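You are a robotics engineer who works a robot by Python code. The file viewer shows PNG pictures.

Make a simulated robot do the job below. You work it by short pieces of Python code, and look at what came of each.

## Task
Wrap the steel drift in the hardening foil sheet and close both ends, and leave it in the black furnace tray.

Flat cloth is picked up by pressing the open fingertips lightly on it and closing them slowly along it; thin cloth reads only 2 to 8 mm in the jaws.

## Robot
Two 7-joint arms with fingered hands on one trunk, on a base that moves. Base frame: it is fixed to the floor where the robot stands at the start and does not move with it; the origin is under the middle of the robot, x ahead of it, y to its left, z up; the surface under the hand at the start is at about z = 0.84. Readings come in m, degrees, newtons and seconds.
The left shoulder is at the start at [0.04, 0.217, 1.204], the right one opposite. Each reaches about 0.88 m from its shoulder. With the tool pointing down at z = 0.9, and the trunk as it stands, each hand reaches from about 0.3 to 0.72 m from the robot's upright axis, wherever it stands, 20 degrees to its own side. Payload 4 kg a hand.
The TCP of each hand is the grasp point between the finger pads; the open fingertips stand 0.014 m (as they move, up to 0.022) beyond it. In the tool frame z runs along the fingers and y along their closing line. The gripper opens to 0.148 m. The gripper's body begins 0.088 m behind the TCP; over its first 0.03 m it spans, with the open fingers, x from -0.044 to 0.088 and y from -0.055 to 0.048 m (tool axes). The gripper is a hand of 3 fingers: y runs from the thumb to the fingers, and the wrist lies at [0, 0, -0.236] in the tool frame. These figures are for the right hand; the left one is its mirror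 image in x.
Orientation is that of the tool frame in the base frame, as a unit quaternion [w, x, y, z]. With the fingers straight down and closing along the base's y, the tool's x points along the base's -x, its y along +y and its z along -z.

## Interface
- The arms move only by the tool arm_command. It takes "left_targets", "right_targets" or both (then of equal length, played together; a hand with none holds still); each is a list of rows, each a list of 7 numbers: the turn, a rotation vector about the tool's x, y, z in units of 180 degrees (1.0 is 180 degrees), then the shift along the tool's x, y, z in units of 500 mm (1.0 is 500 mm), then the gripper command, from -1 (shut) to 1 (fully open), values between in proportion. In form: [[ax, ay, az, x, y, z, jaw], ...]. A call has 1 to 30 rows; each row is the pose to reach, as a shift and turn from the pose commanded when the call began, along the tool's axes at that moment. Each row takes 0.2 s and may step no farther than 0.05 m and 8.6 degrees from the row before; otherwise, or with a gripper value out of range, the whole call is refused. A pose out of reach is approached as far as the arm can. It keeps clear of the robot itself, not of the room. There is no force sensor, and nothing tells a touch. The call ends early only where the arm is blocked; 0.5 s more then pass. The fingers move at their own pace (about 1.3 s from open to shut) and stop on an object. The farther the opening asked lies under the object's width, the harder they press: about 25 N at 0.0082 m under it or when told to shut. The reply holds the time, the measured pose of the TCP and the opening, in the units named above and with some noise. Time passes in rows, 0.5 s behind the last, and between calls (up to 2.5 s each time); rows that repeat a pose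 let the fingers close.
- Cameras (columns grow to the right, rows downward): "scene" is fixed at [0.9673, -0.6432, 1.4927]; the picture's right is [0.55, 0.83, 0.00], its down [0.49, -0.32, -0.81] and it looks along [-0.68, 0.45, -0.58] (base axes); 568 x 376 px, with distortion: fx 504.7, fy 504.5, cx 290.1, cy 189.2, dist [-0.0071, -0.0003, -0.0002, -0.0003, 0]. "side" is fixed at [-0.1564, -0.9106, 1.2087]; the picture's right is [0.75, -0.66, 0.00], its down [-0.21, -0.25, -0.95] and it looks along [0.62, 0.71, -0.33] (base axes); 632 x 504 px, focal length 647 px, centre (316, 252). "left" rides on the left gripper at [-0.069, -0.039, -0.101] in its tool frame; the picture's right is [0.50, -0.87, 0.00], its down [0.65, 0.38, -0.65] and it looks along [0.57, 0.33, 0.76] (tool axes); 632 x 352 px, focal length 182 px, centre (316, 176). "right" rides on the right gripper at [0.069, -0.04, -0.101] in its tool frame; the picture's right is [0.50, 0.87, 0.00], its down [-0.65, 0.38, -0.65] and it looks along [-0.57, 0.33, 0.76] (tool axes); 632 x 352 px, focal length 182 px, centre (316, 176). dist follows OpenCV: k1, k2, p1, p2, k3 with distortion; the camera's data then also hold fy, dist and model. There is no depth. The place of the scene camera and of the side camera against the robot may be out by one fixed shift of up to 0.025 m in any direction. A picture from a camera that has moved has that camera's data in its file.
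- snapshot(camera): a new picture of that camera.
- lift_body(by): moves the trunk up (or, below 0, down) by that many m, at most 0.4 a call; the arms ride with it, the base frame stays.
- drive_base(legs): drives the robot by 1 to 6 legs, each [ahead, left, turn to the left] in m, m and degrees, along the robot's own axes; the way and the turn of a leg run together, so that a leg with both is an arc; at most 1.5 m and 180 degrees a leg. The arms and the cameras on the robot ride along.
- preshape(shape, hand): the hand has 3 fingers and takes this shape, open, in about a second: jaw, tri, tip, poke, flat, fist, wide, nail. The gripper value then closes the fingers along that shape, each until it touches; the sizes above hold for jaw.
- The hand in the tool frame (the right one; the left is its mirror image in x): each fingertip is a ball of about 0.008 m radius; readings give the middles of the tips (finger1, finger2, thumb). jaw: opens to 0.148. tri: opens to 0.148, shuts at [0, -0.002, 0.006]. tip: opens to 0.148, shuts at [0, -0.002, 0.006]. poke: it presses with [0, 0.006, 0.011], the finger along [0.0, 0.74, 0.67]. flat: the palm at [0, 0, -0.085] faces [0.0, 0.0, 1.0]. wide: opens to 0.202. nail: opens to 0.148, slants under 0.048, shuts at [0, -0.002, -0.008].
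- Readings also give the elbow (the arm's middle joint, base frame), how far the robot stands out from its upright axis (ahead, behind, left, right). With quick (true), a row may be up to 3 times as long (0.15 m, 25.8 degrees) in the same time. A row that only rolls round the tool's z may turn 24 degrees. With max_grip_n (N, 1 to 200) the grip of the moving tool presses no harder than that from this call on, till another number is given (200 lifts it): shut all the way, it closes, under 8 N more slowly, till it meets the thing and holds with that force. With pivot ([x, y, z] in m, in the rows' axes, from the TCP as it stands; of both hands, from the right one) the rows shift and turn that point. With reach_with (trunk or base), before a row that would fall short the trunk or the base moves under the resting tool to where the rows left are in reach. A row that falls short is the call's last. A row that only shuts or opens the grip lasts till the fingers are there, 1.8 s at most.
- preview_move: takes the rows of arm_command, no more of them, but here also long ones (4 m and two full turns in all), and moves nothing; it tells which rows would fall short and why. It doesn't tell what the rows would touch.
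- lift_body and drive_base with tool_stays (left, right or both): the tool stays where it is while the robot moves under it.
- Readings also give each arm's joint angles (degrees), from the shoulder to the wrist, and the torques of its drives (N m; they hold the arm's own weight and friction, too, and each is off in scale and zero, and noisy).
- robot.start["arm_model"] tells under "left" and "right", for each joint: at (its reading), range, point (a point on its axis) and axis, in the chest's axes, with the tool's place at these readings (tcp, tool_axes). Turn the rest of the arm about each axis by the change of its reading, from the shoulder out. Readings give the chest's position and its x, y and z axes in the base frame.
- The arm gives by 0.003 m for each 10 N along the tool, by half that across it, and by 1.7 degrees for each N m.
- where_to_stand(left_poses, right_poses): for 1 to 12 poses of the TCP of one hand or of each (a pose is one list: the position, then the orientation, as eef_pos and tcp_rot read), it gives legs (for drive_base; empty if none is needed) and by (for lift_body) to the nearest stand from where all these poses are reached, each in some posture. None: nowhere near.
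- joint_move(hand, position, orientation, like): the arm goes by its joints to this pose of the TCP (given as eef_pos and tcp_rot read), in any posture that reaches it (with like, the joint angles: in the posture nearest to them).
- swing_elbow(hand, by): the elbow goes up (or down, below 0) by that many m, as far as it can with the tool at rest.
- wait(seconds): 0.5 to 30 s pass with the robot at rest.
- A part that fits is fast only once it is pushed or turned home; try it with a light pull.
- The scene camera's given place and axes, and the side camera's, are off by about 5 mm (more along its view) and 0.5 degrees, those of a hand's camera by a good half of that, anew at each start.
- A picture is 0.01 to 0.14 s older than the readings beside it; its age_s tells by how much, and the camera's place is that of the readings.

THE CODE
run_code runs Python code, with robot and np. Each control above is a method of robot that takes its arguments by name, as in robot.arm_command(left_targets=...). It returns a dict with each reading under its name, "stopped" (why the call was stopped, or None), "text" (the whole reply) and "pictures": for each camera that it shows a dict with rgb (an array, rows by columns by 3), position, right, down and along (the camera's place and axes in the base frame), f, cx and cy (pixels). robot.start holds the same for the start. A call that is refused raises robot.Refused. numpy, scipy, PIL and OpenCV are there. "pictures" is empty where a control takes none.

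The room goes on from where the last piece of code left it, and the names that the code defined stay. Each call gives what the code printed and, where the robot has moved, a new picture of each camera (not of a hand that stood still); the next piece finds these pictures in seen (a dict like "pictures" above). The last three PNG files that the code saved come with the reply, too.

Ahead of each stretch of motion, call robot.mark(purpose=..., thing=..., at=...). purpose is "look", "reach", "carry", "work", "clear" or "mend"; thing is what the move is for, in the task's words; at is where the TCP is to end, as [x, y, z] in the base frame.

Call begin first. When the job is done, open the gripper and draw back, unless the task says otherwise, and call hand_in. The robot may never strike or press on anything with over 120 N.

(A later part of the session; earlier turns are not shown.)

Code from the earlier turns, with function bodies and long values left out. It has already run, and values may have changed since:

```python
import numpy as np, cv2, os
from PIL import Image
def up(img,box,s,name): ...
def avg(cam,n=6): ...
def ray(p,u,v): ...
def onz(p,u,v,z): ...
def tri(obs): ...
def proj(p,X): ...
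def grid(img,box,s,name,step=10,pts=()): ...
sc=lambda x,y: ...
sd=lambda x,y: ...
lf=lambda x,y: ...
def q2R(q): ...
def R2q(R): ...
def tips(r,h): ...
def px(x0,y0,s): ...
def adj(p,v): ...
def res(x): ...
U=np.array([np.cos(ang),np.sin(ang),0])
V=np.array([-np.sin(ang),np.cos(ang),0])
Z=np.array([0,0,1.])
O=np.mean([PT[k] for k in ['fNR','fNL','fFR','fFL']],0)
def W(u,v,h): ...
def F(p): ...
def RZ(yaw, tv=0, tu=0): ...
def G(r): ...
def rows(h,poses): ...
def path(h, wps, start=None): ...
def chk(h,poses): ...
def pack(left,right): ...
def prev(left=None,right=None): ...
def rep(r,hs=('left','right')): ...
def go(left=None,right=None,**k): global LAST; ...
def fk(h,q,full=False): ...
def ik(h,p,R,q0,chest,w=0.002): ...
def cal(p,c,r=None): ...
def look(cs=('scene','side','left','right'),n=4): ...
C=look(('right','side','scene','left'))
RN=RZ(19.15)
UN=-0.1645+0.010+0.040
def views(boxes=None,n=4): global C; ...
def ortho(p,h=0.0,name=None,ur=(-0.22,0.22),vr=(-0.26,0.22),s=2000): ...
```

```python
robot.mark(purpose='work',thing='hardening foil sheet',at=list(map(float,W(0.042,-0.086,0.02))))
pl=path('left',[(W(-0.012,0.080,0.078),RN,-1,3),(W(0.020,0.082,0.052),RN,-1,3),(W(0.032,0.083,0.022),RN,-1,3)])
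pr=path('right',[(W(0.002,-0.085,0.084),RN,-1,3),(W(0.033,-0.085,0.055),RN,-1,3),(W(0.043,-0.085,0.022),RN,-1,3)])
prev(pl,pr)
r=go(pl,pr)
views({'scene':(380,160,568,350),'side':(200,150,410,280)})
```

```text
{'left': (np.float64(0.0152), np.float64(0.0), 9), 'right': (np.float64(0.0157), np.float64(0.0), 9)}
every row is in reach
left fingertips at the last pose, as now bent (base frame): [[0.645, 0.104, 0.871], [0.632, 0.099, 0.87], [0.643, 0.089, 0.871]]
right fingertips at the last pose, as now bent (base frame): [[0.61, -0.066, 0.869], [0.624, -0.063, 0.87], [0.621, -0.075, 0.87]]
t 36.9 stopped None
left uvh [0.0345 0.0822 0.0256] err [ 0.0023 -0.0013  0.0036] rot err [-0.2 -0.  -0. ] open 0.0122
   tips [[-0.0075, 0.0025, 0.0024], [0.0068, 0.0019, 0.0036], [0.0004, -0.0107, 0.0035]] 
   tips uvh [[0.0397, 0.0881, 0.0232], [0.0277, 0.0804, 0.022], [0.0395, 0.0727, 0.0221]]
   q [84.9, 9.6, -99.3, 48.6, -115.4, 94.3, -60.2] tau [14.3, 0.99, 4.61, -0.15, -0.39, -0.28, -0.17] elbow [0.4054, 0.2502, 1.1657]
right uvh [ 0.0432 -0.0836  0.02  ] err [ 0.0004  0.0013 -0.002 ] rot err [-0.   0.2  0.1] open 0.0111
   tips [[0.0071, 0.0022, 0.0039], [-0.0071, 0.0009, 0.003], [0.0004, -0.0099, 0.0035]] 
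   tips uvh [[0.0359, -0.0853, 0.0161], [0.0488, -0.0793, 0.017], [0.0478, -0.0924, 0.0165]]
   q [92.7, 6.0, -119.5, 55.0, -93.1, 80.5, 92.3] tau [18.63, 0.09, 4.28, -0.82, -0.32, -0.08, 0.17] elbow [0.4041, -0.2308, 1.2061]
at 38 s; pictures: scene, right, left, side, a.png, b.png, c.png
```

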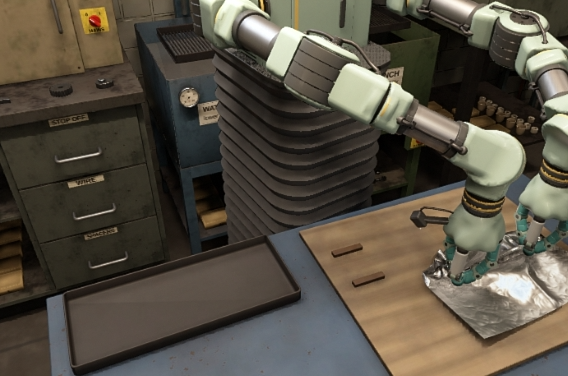

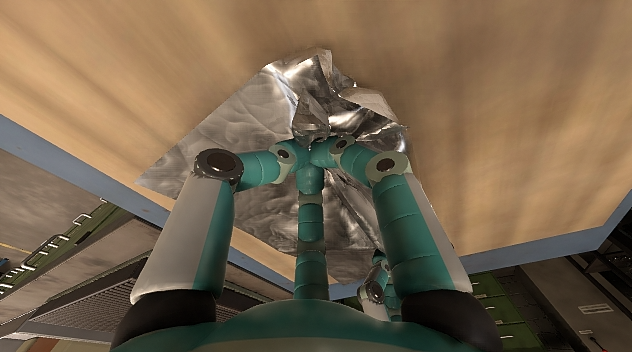

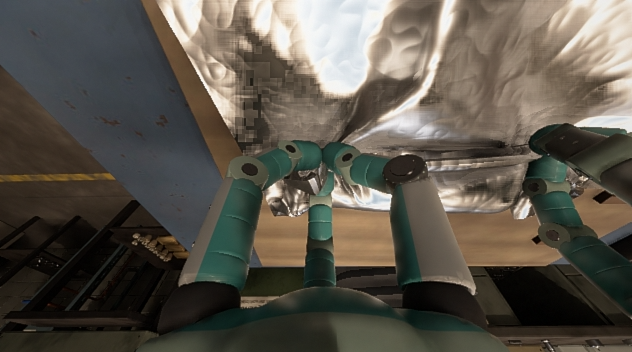

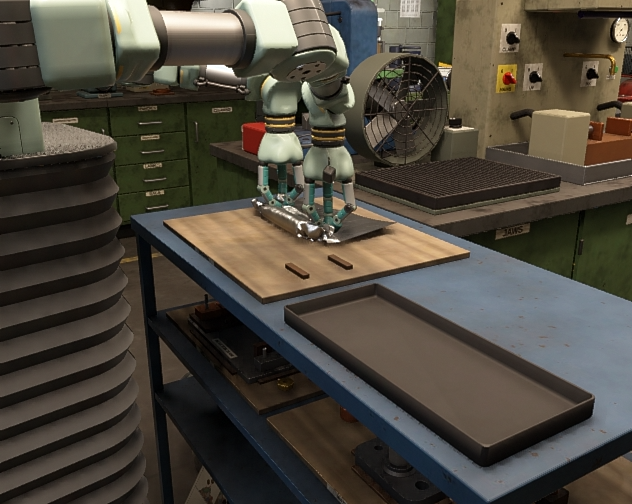

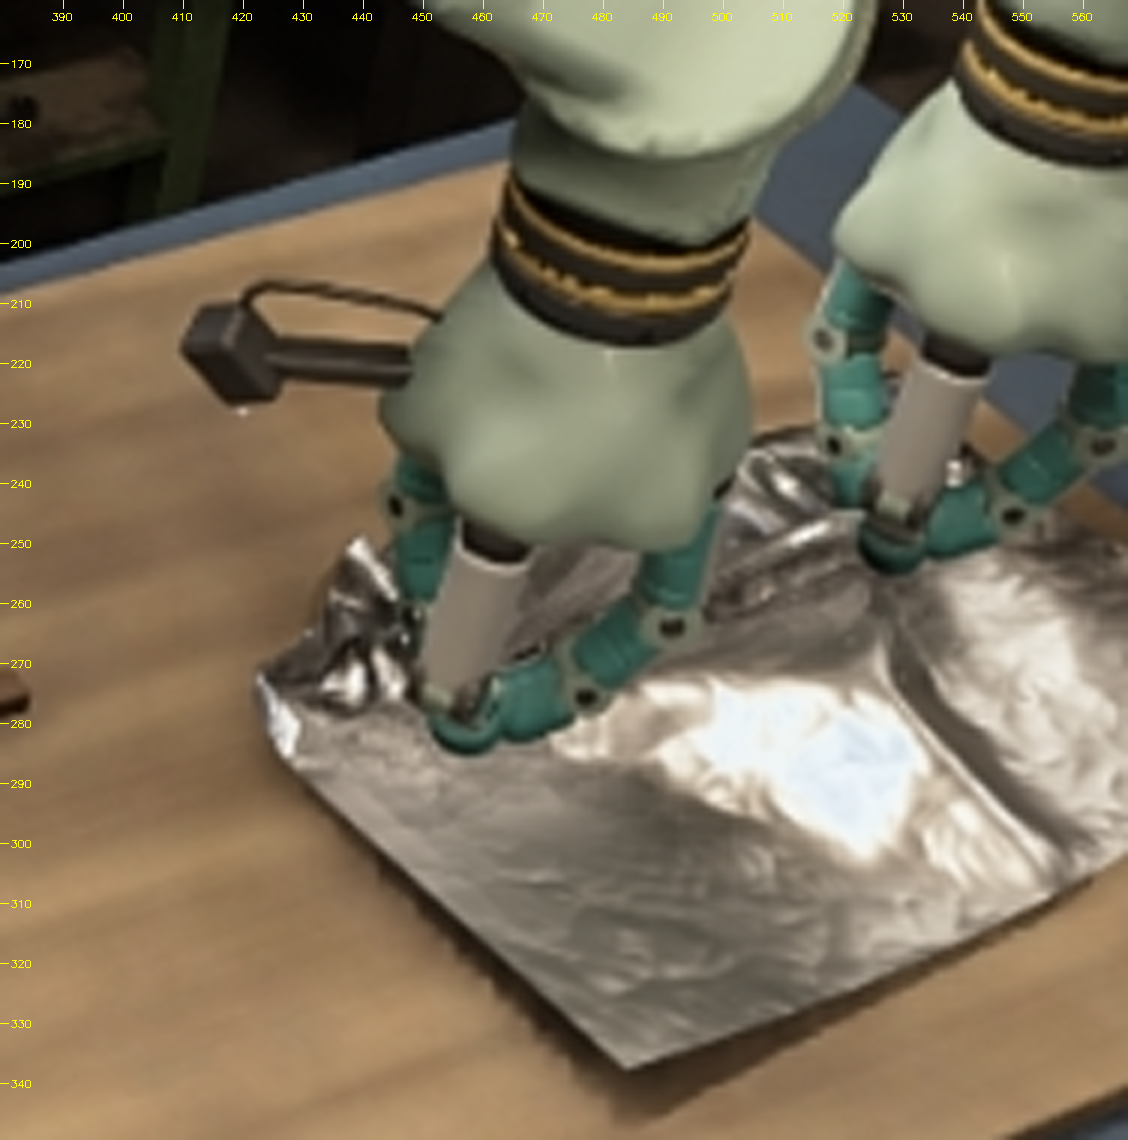

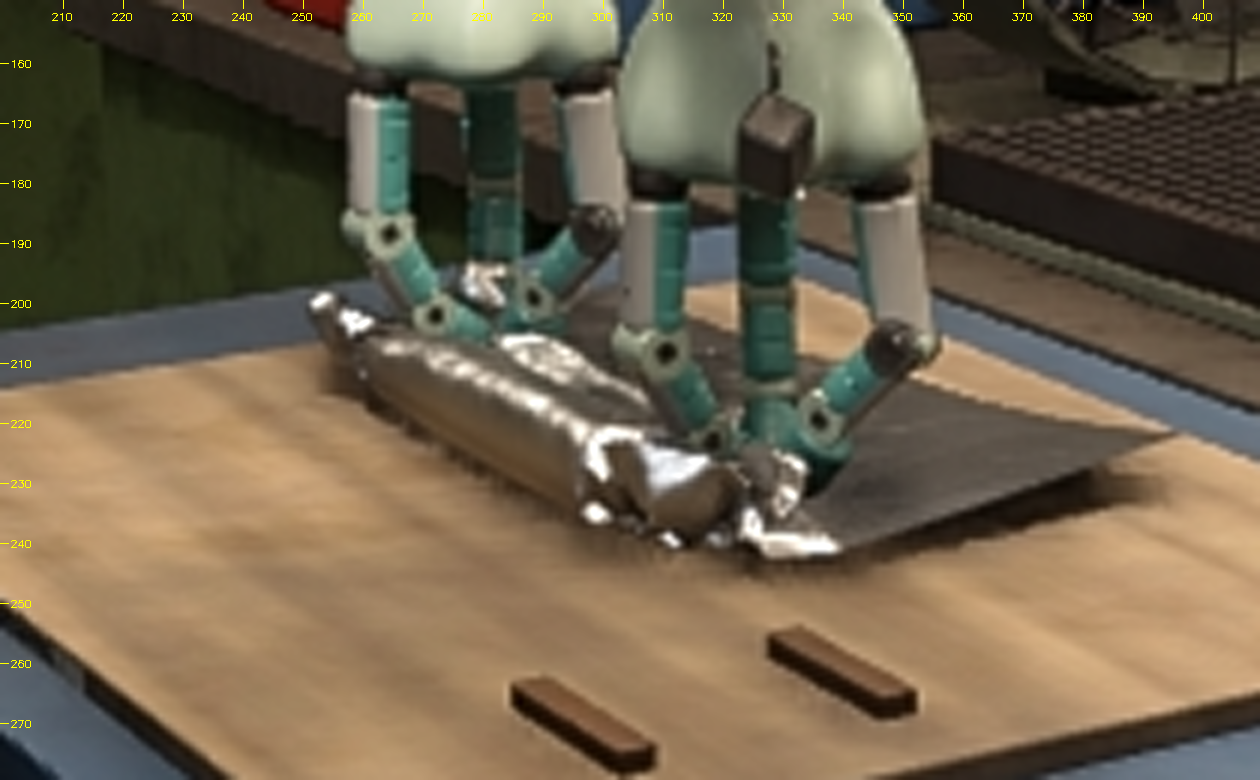

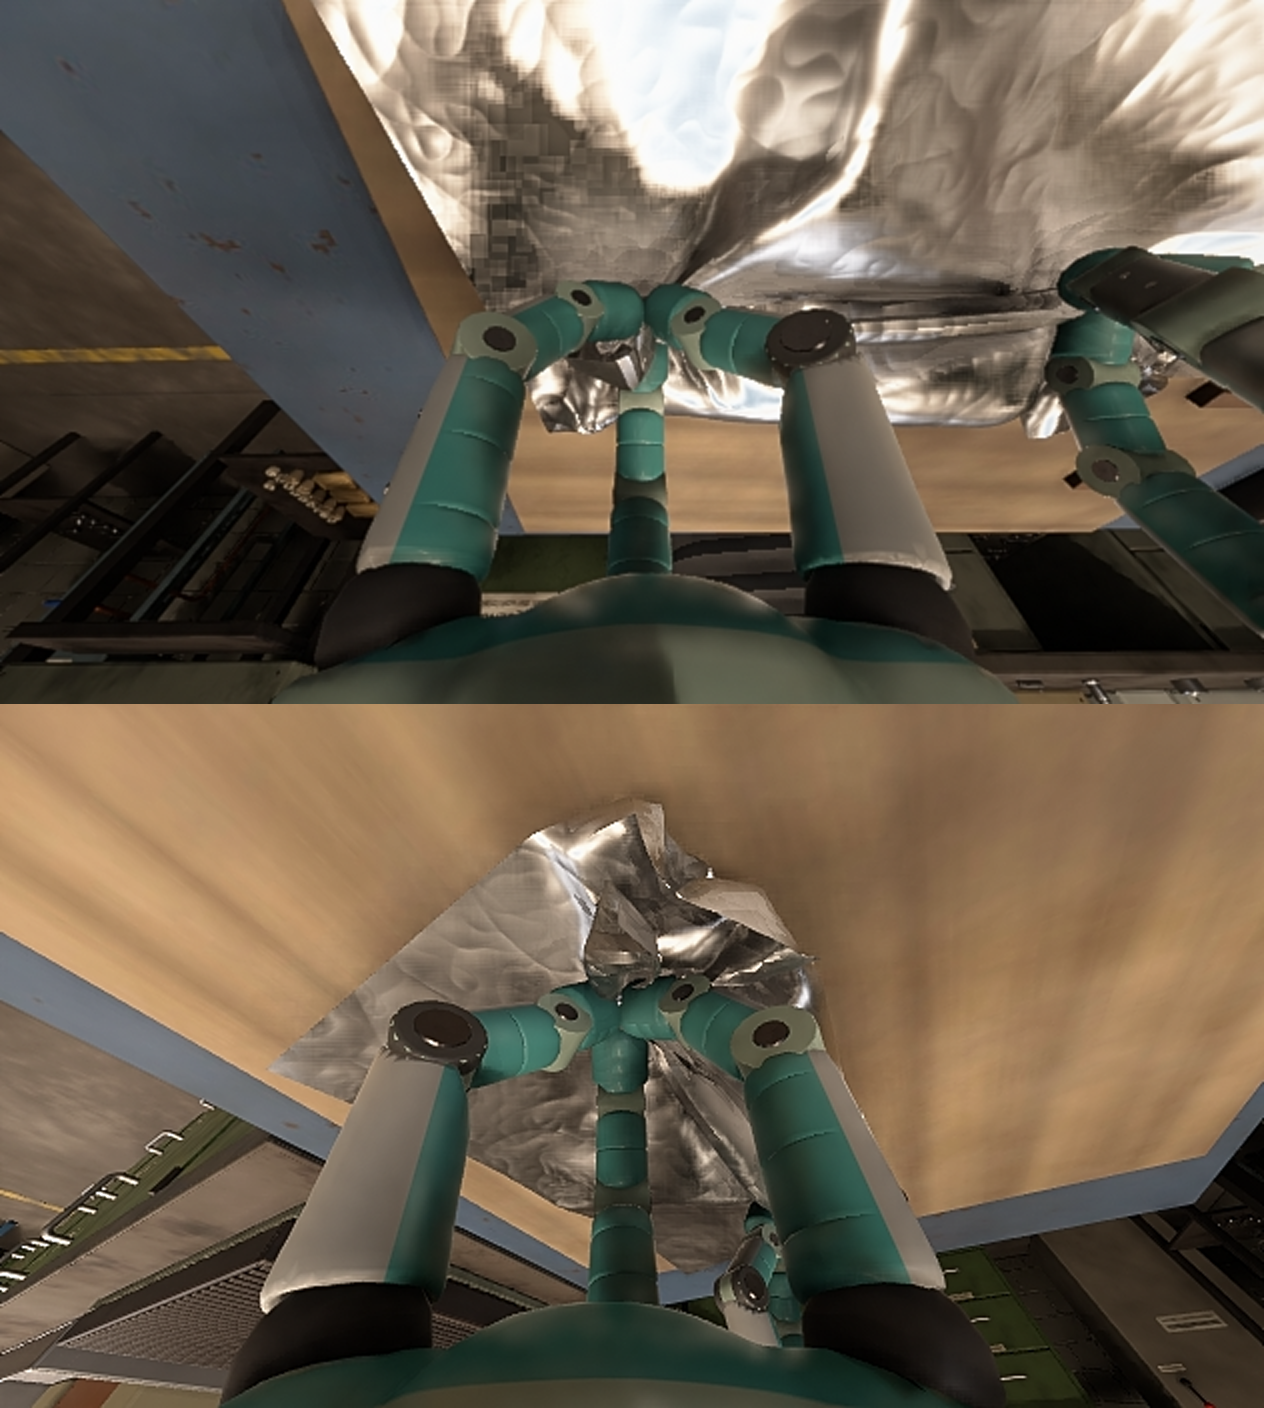

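```python
robot.mark(purpose='clear',thing='hardening foil sheet',at=list(map(float,W(0.03,-0.085,0.10))))
pl=path('left',[(W(0.036,0.083,0.024),RN,G(0.014),2),(W(0.040,0.083,0.028),RN,G(0.028),2),(W(0.036,0.09,0.06),RN,G(0.038),2),(W(0.025,0.10,0.11),RN,G(0.04),3)])
pr=path('right',[(W(0.045,-0.085,0.021),RN,G(0.014),2),(W(0.050,-0.085,0.025),RN,G(0.028),2),(W(0.045,-0.085,0.06),RN,G(0.038),2),(W(0.02,-0.075,0.11),RN,G(0.045),3)])
r=go(pl,pr)
views({'scene':(380,160,568,350),'side':(200,150,410,280)})
```

```text
t 41.4 stopped None
left uvh [0.0261 0.0985 0.1109] err [ 0.0008 -0.0017  0.0009] rot err [-0.2 -0.  -0. ] open 0.0632
   tips [[-0.0333, 0.0201, 0.0059], [0.0345, 0.0194, 0.0058], [0.0008, -0.0403, 0.0058]] 
   tips uvh [[0.0449, 0.1325, 0.1049], [-0.0135, 0.098, 0.105], [0.0455, 0.0632, 0.1053]]
   q [93.2, 14.4, -98.7, 56.5, -114.9, 102.3, -61.3] tau [15.81, 1.2, 6.88, 0.13, -0.11, -0.05, -0.14] elbow [0.4007, 0.2795, 1.2223]
right uvh [ 0.0209 -0.0741  0.1088] err [ 0.001   0.0007 -0.0012] rot err [-0.   0.2  0.1] open 0.0733
   tips [[0.0393, 0.0215, 0.0067], [-0.0391, 0.0232, 0.0064], [-0.0006, -0.0437, 0.0068]] 
   tips uvh [[-0.024, -0.0752, 0.1023], [0.043, -0.0344, 0.1023], [0.0433, -0.1116, 0.102]]
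   q [103.1, 8.0, -118.9, 65.7, -90.8, 85.2, 96.7] tau [19.4, -0.45, 5.31, -1.48, -0.11, 0.02, 0.15] elbow [0.3981, -0.2405, 1.2748]
at 41 s; pictures: scene, right, left, side, a.png, b.png, c.png
```

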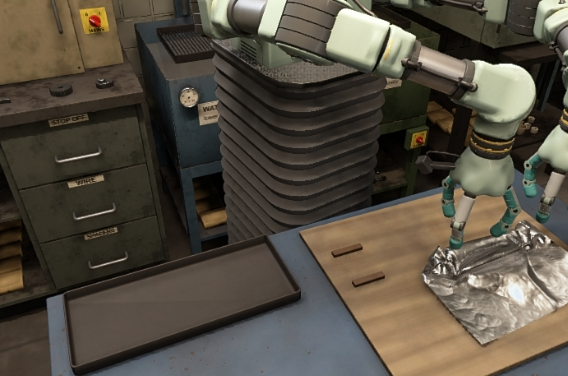

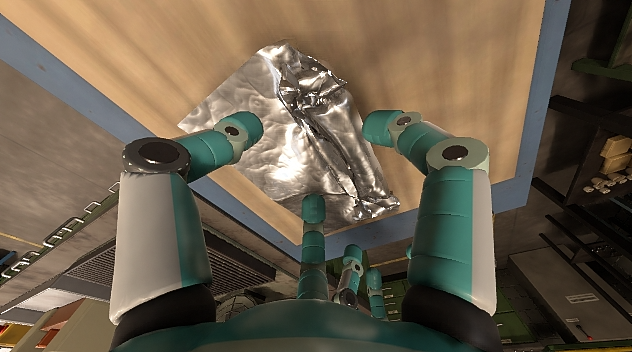

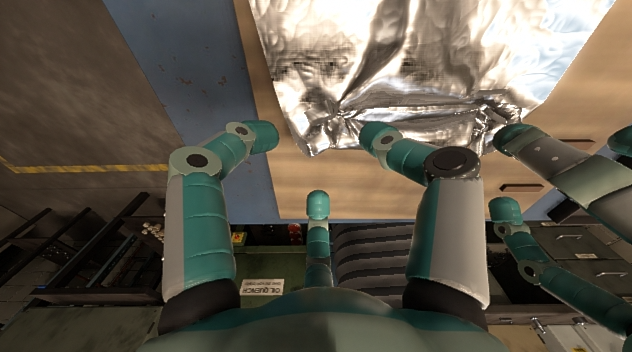

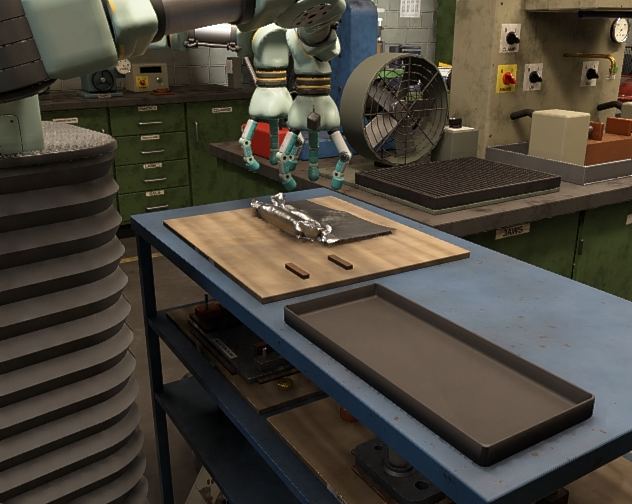

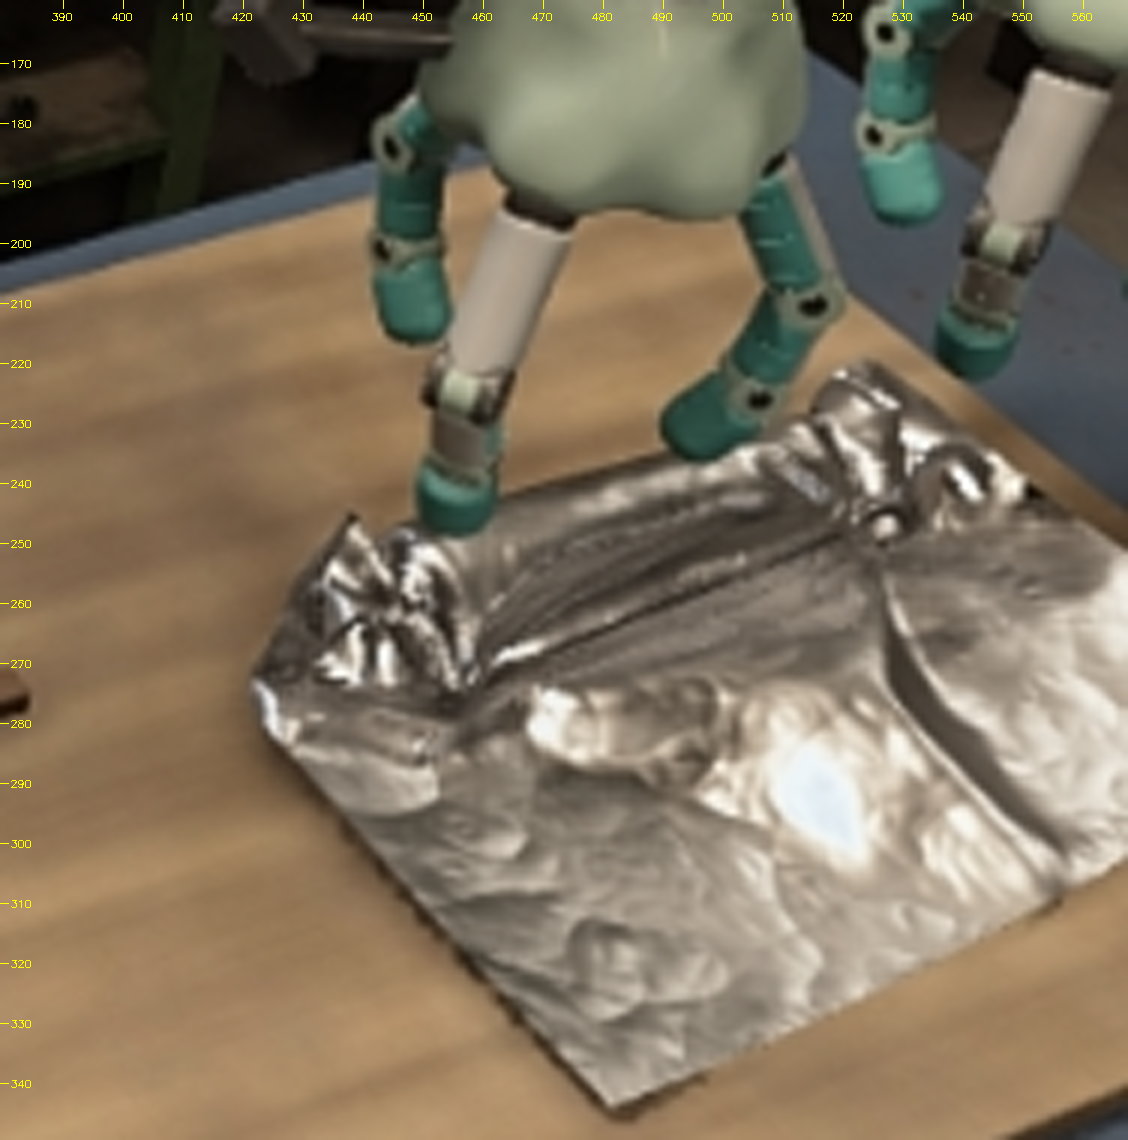

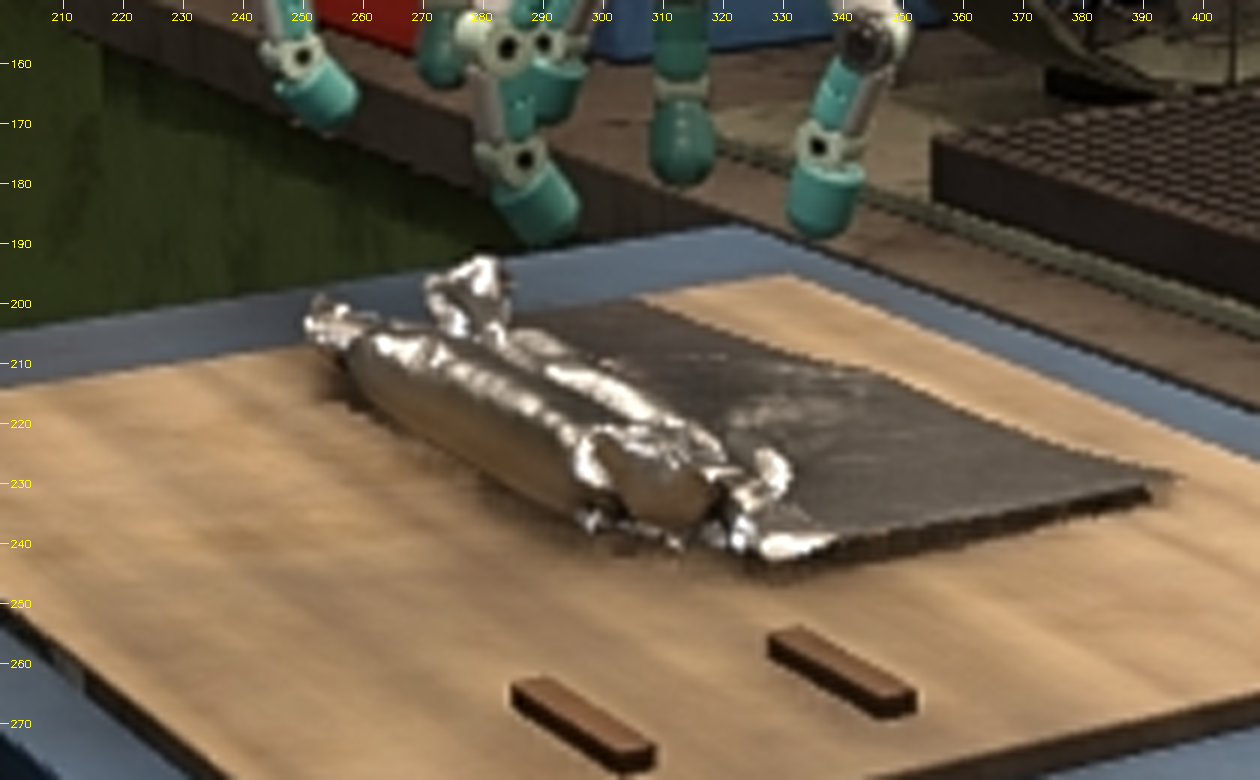

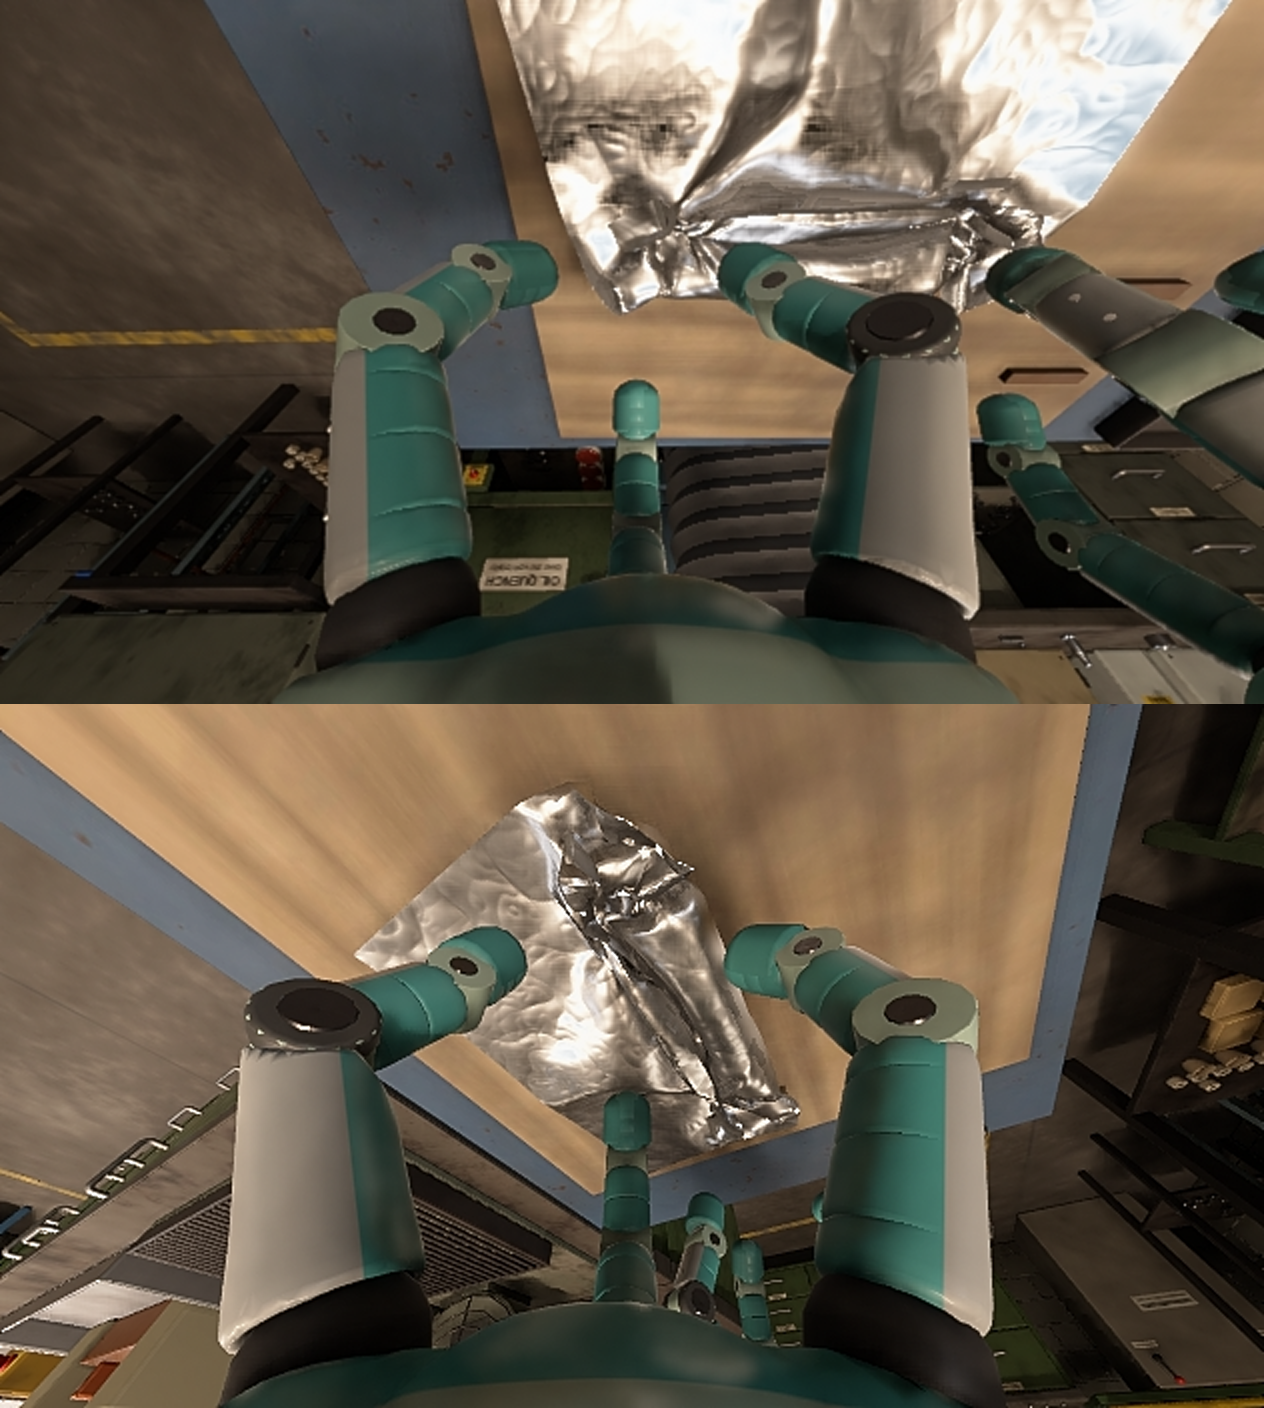

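```python
kw=dict(ur=(-0.08,0.2),vr=(-0.18,0.18),s=2400)
Image.fromarray(np.vstack([np.hstack([ortho(C[c],h,**kw) for c in cs]) for cs,h in ((('scene','right'),0.03),(('left','side'),0.03))])).save('a.png')
Image.fromarray(np.vstack([np.hstack([ortho(C[c],h,**kw) for c in cs]) for cs,h in ((('scene','right'),0.004),(('left','side'),0.004))])).save('b.png')
grid(C['right']['rgb'],(230,20,420,240),6,'c.png',10)
```

```text
at 41 s; pictures: a.png, b.png, c.png
```

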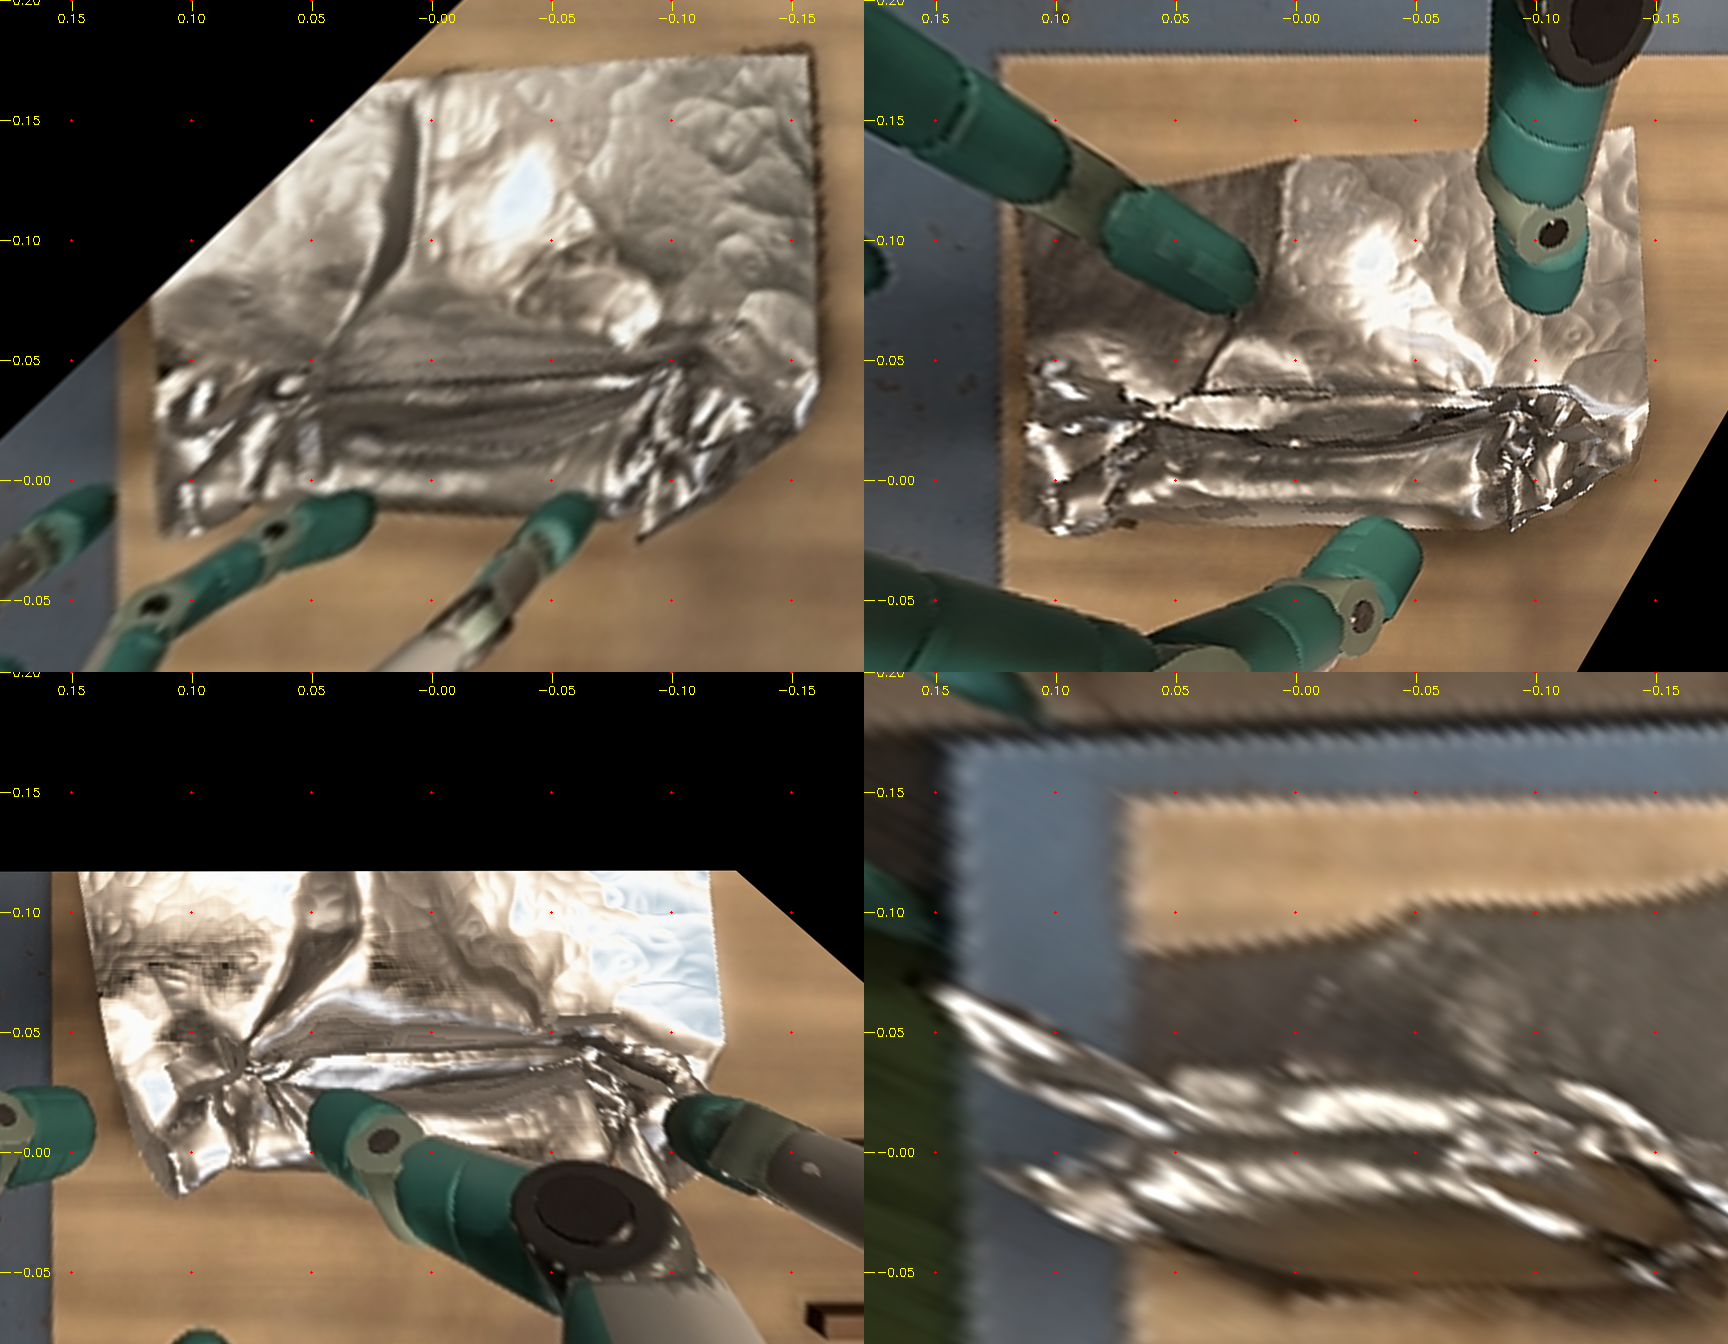

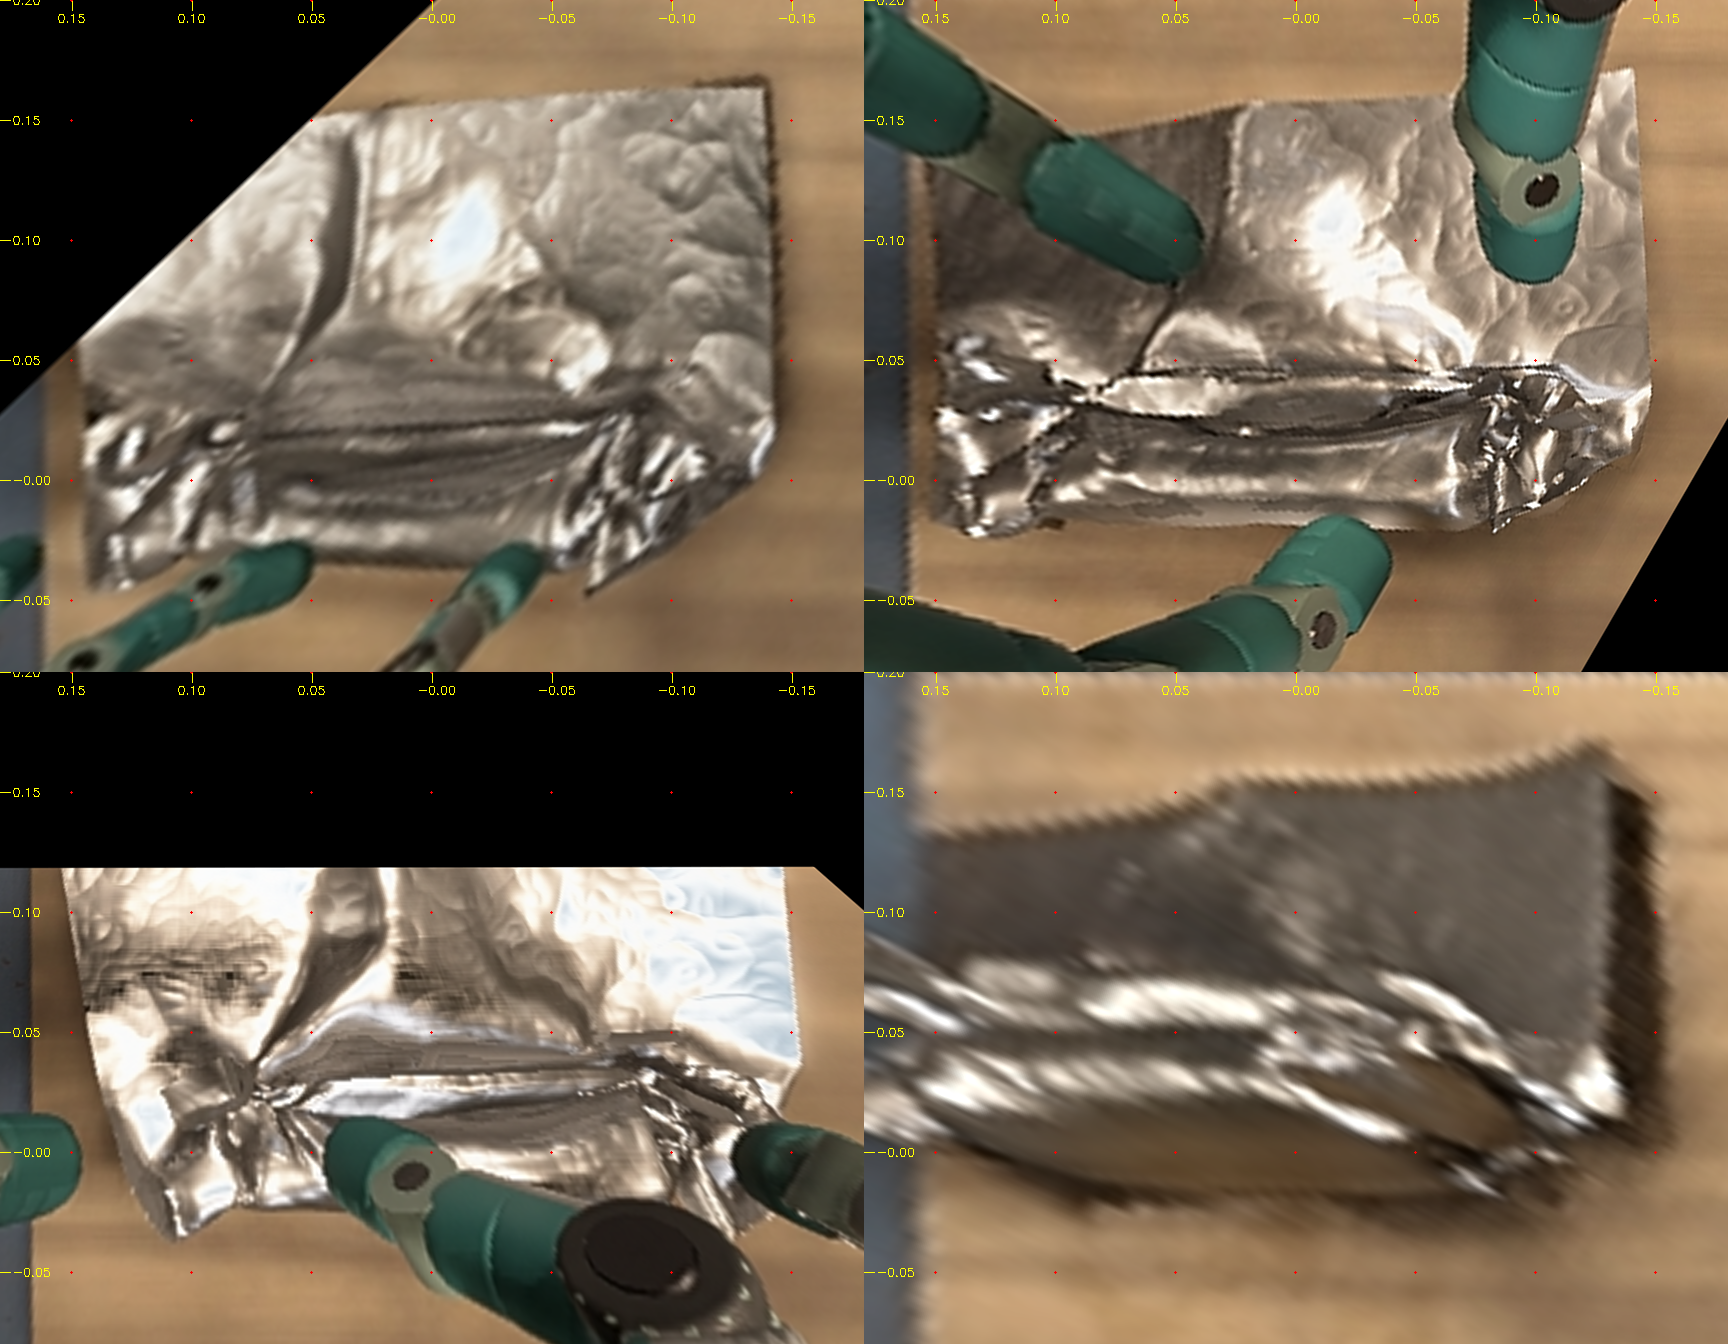

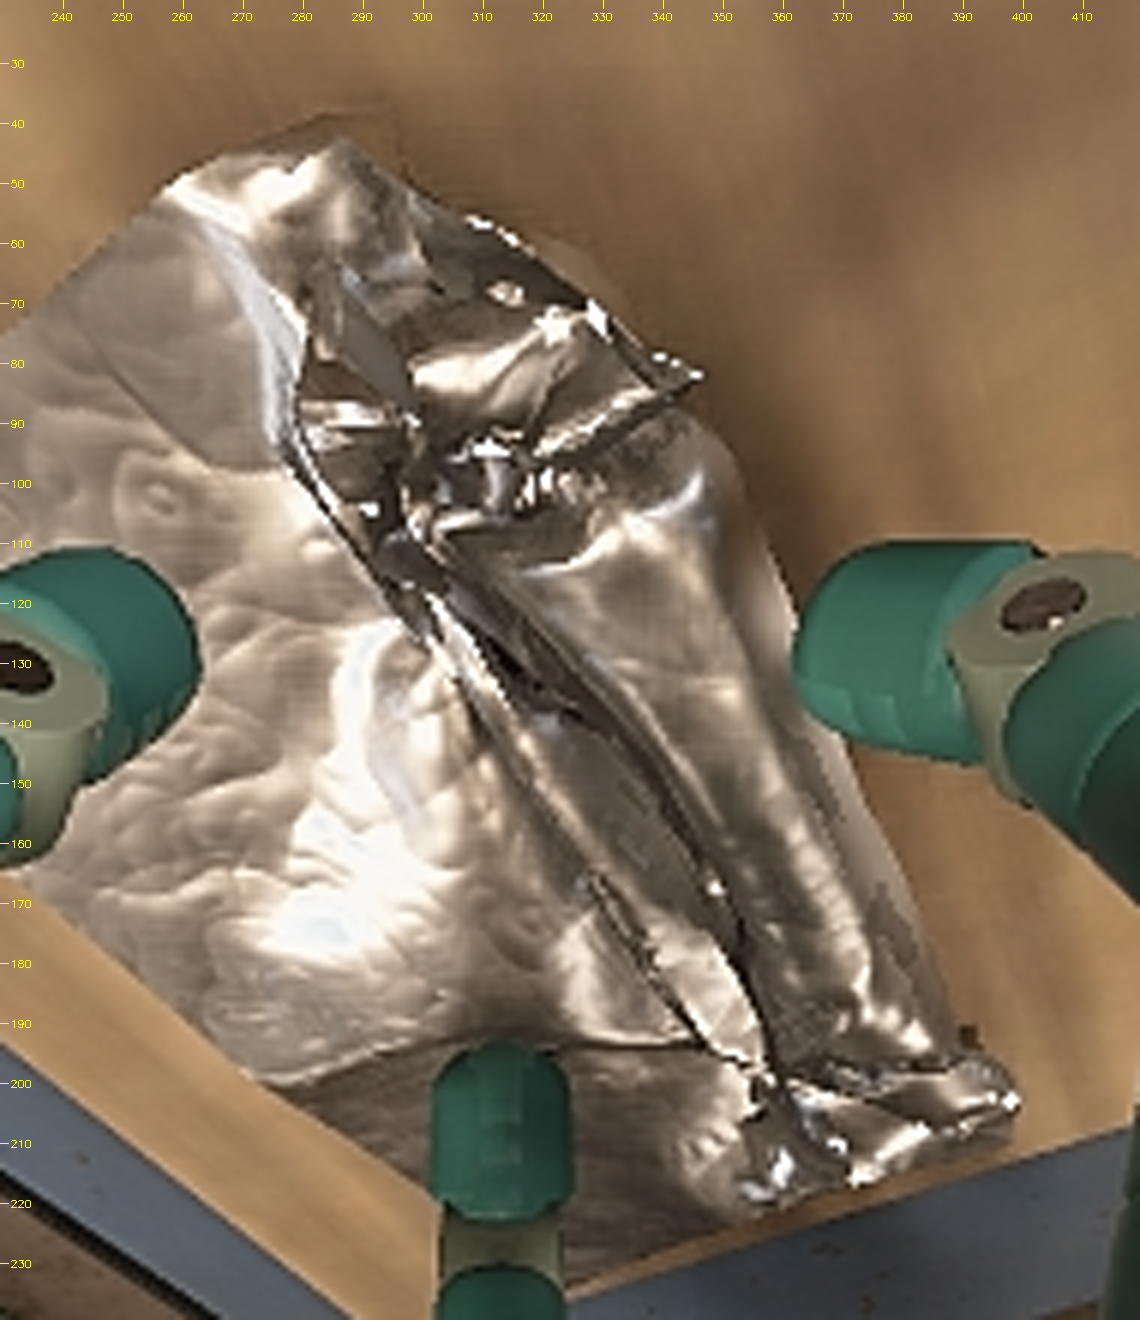

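```python
RL=RZ(79.15)
pl=path('left',[(W(-0.03,0.215,0.11),RL,G(0.05),9)])
pr=path('right',[(W(0.024,-0.035,0.095),RN,G(0.055),4),(W(0.026,-0.006,0.06),RN,G(0.062),3),(W(0.026,-0.006,0.024),RN,G(0.062),3)])
prev(pl,pr)
robot.mark(purpose='reach',thing='steel drift in the foil',at=list(map(float,W(0.026,-0.006,0.024))))
r=go(pl,pr)
robot.mark(purpose='work',thing='hardening foil sheet',at=list(map(float,W(0.007,-0.006,0.023))))
r=go(right=path('right',[(W(0.007,-0.006,0.023),RN,G(0.032),7)]),max_grip_n=15)
views({'scene':(380,160,568,350),'side':(200,150,410,280)})
```

```text
{'left': (np.float64(0.0142), np.float64(6.7), 10), 'right': (np.float64(0.0175), np.float64(0.0), 10)}
every row is in reach
left fingertips at the last pose, as now bent (base frame): [[0.59, 0.278, 0.956], [0.577, 0.211, 0.956], [0.642, 0.234, 0.956]]
right fingertips at the last pose, as now bent (base frame): [[0.571, 0.023, 0.869], [0.645, 0.049, 0.869], [0.63, -0.027, 0.869]]
t 44.6 stopped None
left uvh [-0.029   0.2157  0.1119] err [0.0011 0.0005 0.0019] rot err [-0.3  0.2  0.1] open 0.0829
   tips [[-0.0432, 0.0253, 0.0055], [0.0416, 0.0248, 0.0056], [-0.0005, -0.0507, 0.006]] 
   tips uvh [[-0.0544, 0.2588, 0.1062], [-0.0537, 0.174, 0.1066], [0.0217, 0.2163, 0.1058]]
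   q [91.9, 33.2, -93.5, 72.1, -121.5, 106.6, -5.8] tau [14.7, 0.18, 7.56, -0.09, -0.05, -0.05, -0.28] elbow [0.3613, 0.3948, 1.2114]
right uvh [ 0.0246 -0.0037  0.0229] err [-0.001   0.0025 -0.0011] rot err [-0.1  0.1  0.1] open 0.1059
   tips [[0.0531, 0.0309, 0.0055], [-0.054, 0.0308, 0.0056], [0.0, -0.0611, 0.0061]] 
   tips uvh [[-0.0369, -0.0036, 0.0175], [0.0559, 0.05, 0.0171], [0.0552, -0.0566, 0.0169]]
   q [91.3, -5.7, -119.7, 43.8, -91.0, 83.9, 91.8] tau [19.51, -0.13, 4.12, -1.51, -0.04, -0.12, 0.14] elbow [0.4011, -0.1547, 1.1958]
t 46.6 stopped None
right uvh [ 0.0048 -0.006   0.0217] err [-0.0022  0.0004 -0.0013] rot err [-0.1  0.1  0.1] open 0.0465
   tips [[0.0271, 0.0151, 0.0048], [-0.024, 0.0119, 0.0037], [-0.0001, -0.0283, 0.0057]] 
   tips uvh [[-0.0263, -0.0065, 0.0169], [0.0196, 0.0163, 0.0179], [0.019, -0.0304, 0.016]]
   q [92.8, -3.2, -119.5, 52.8, -92.2, 81.2, 98.9] tau [19.64, -0.85, 4.7, -1.2, -0.01, -0.13, 0.12] elbow [0.4017, -0.1721, 1.2017]
at 48 s; pictures: scene, right, left, side, a.png, b.png, c.png
```

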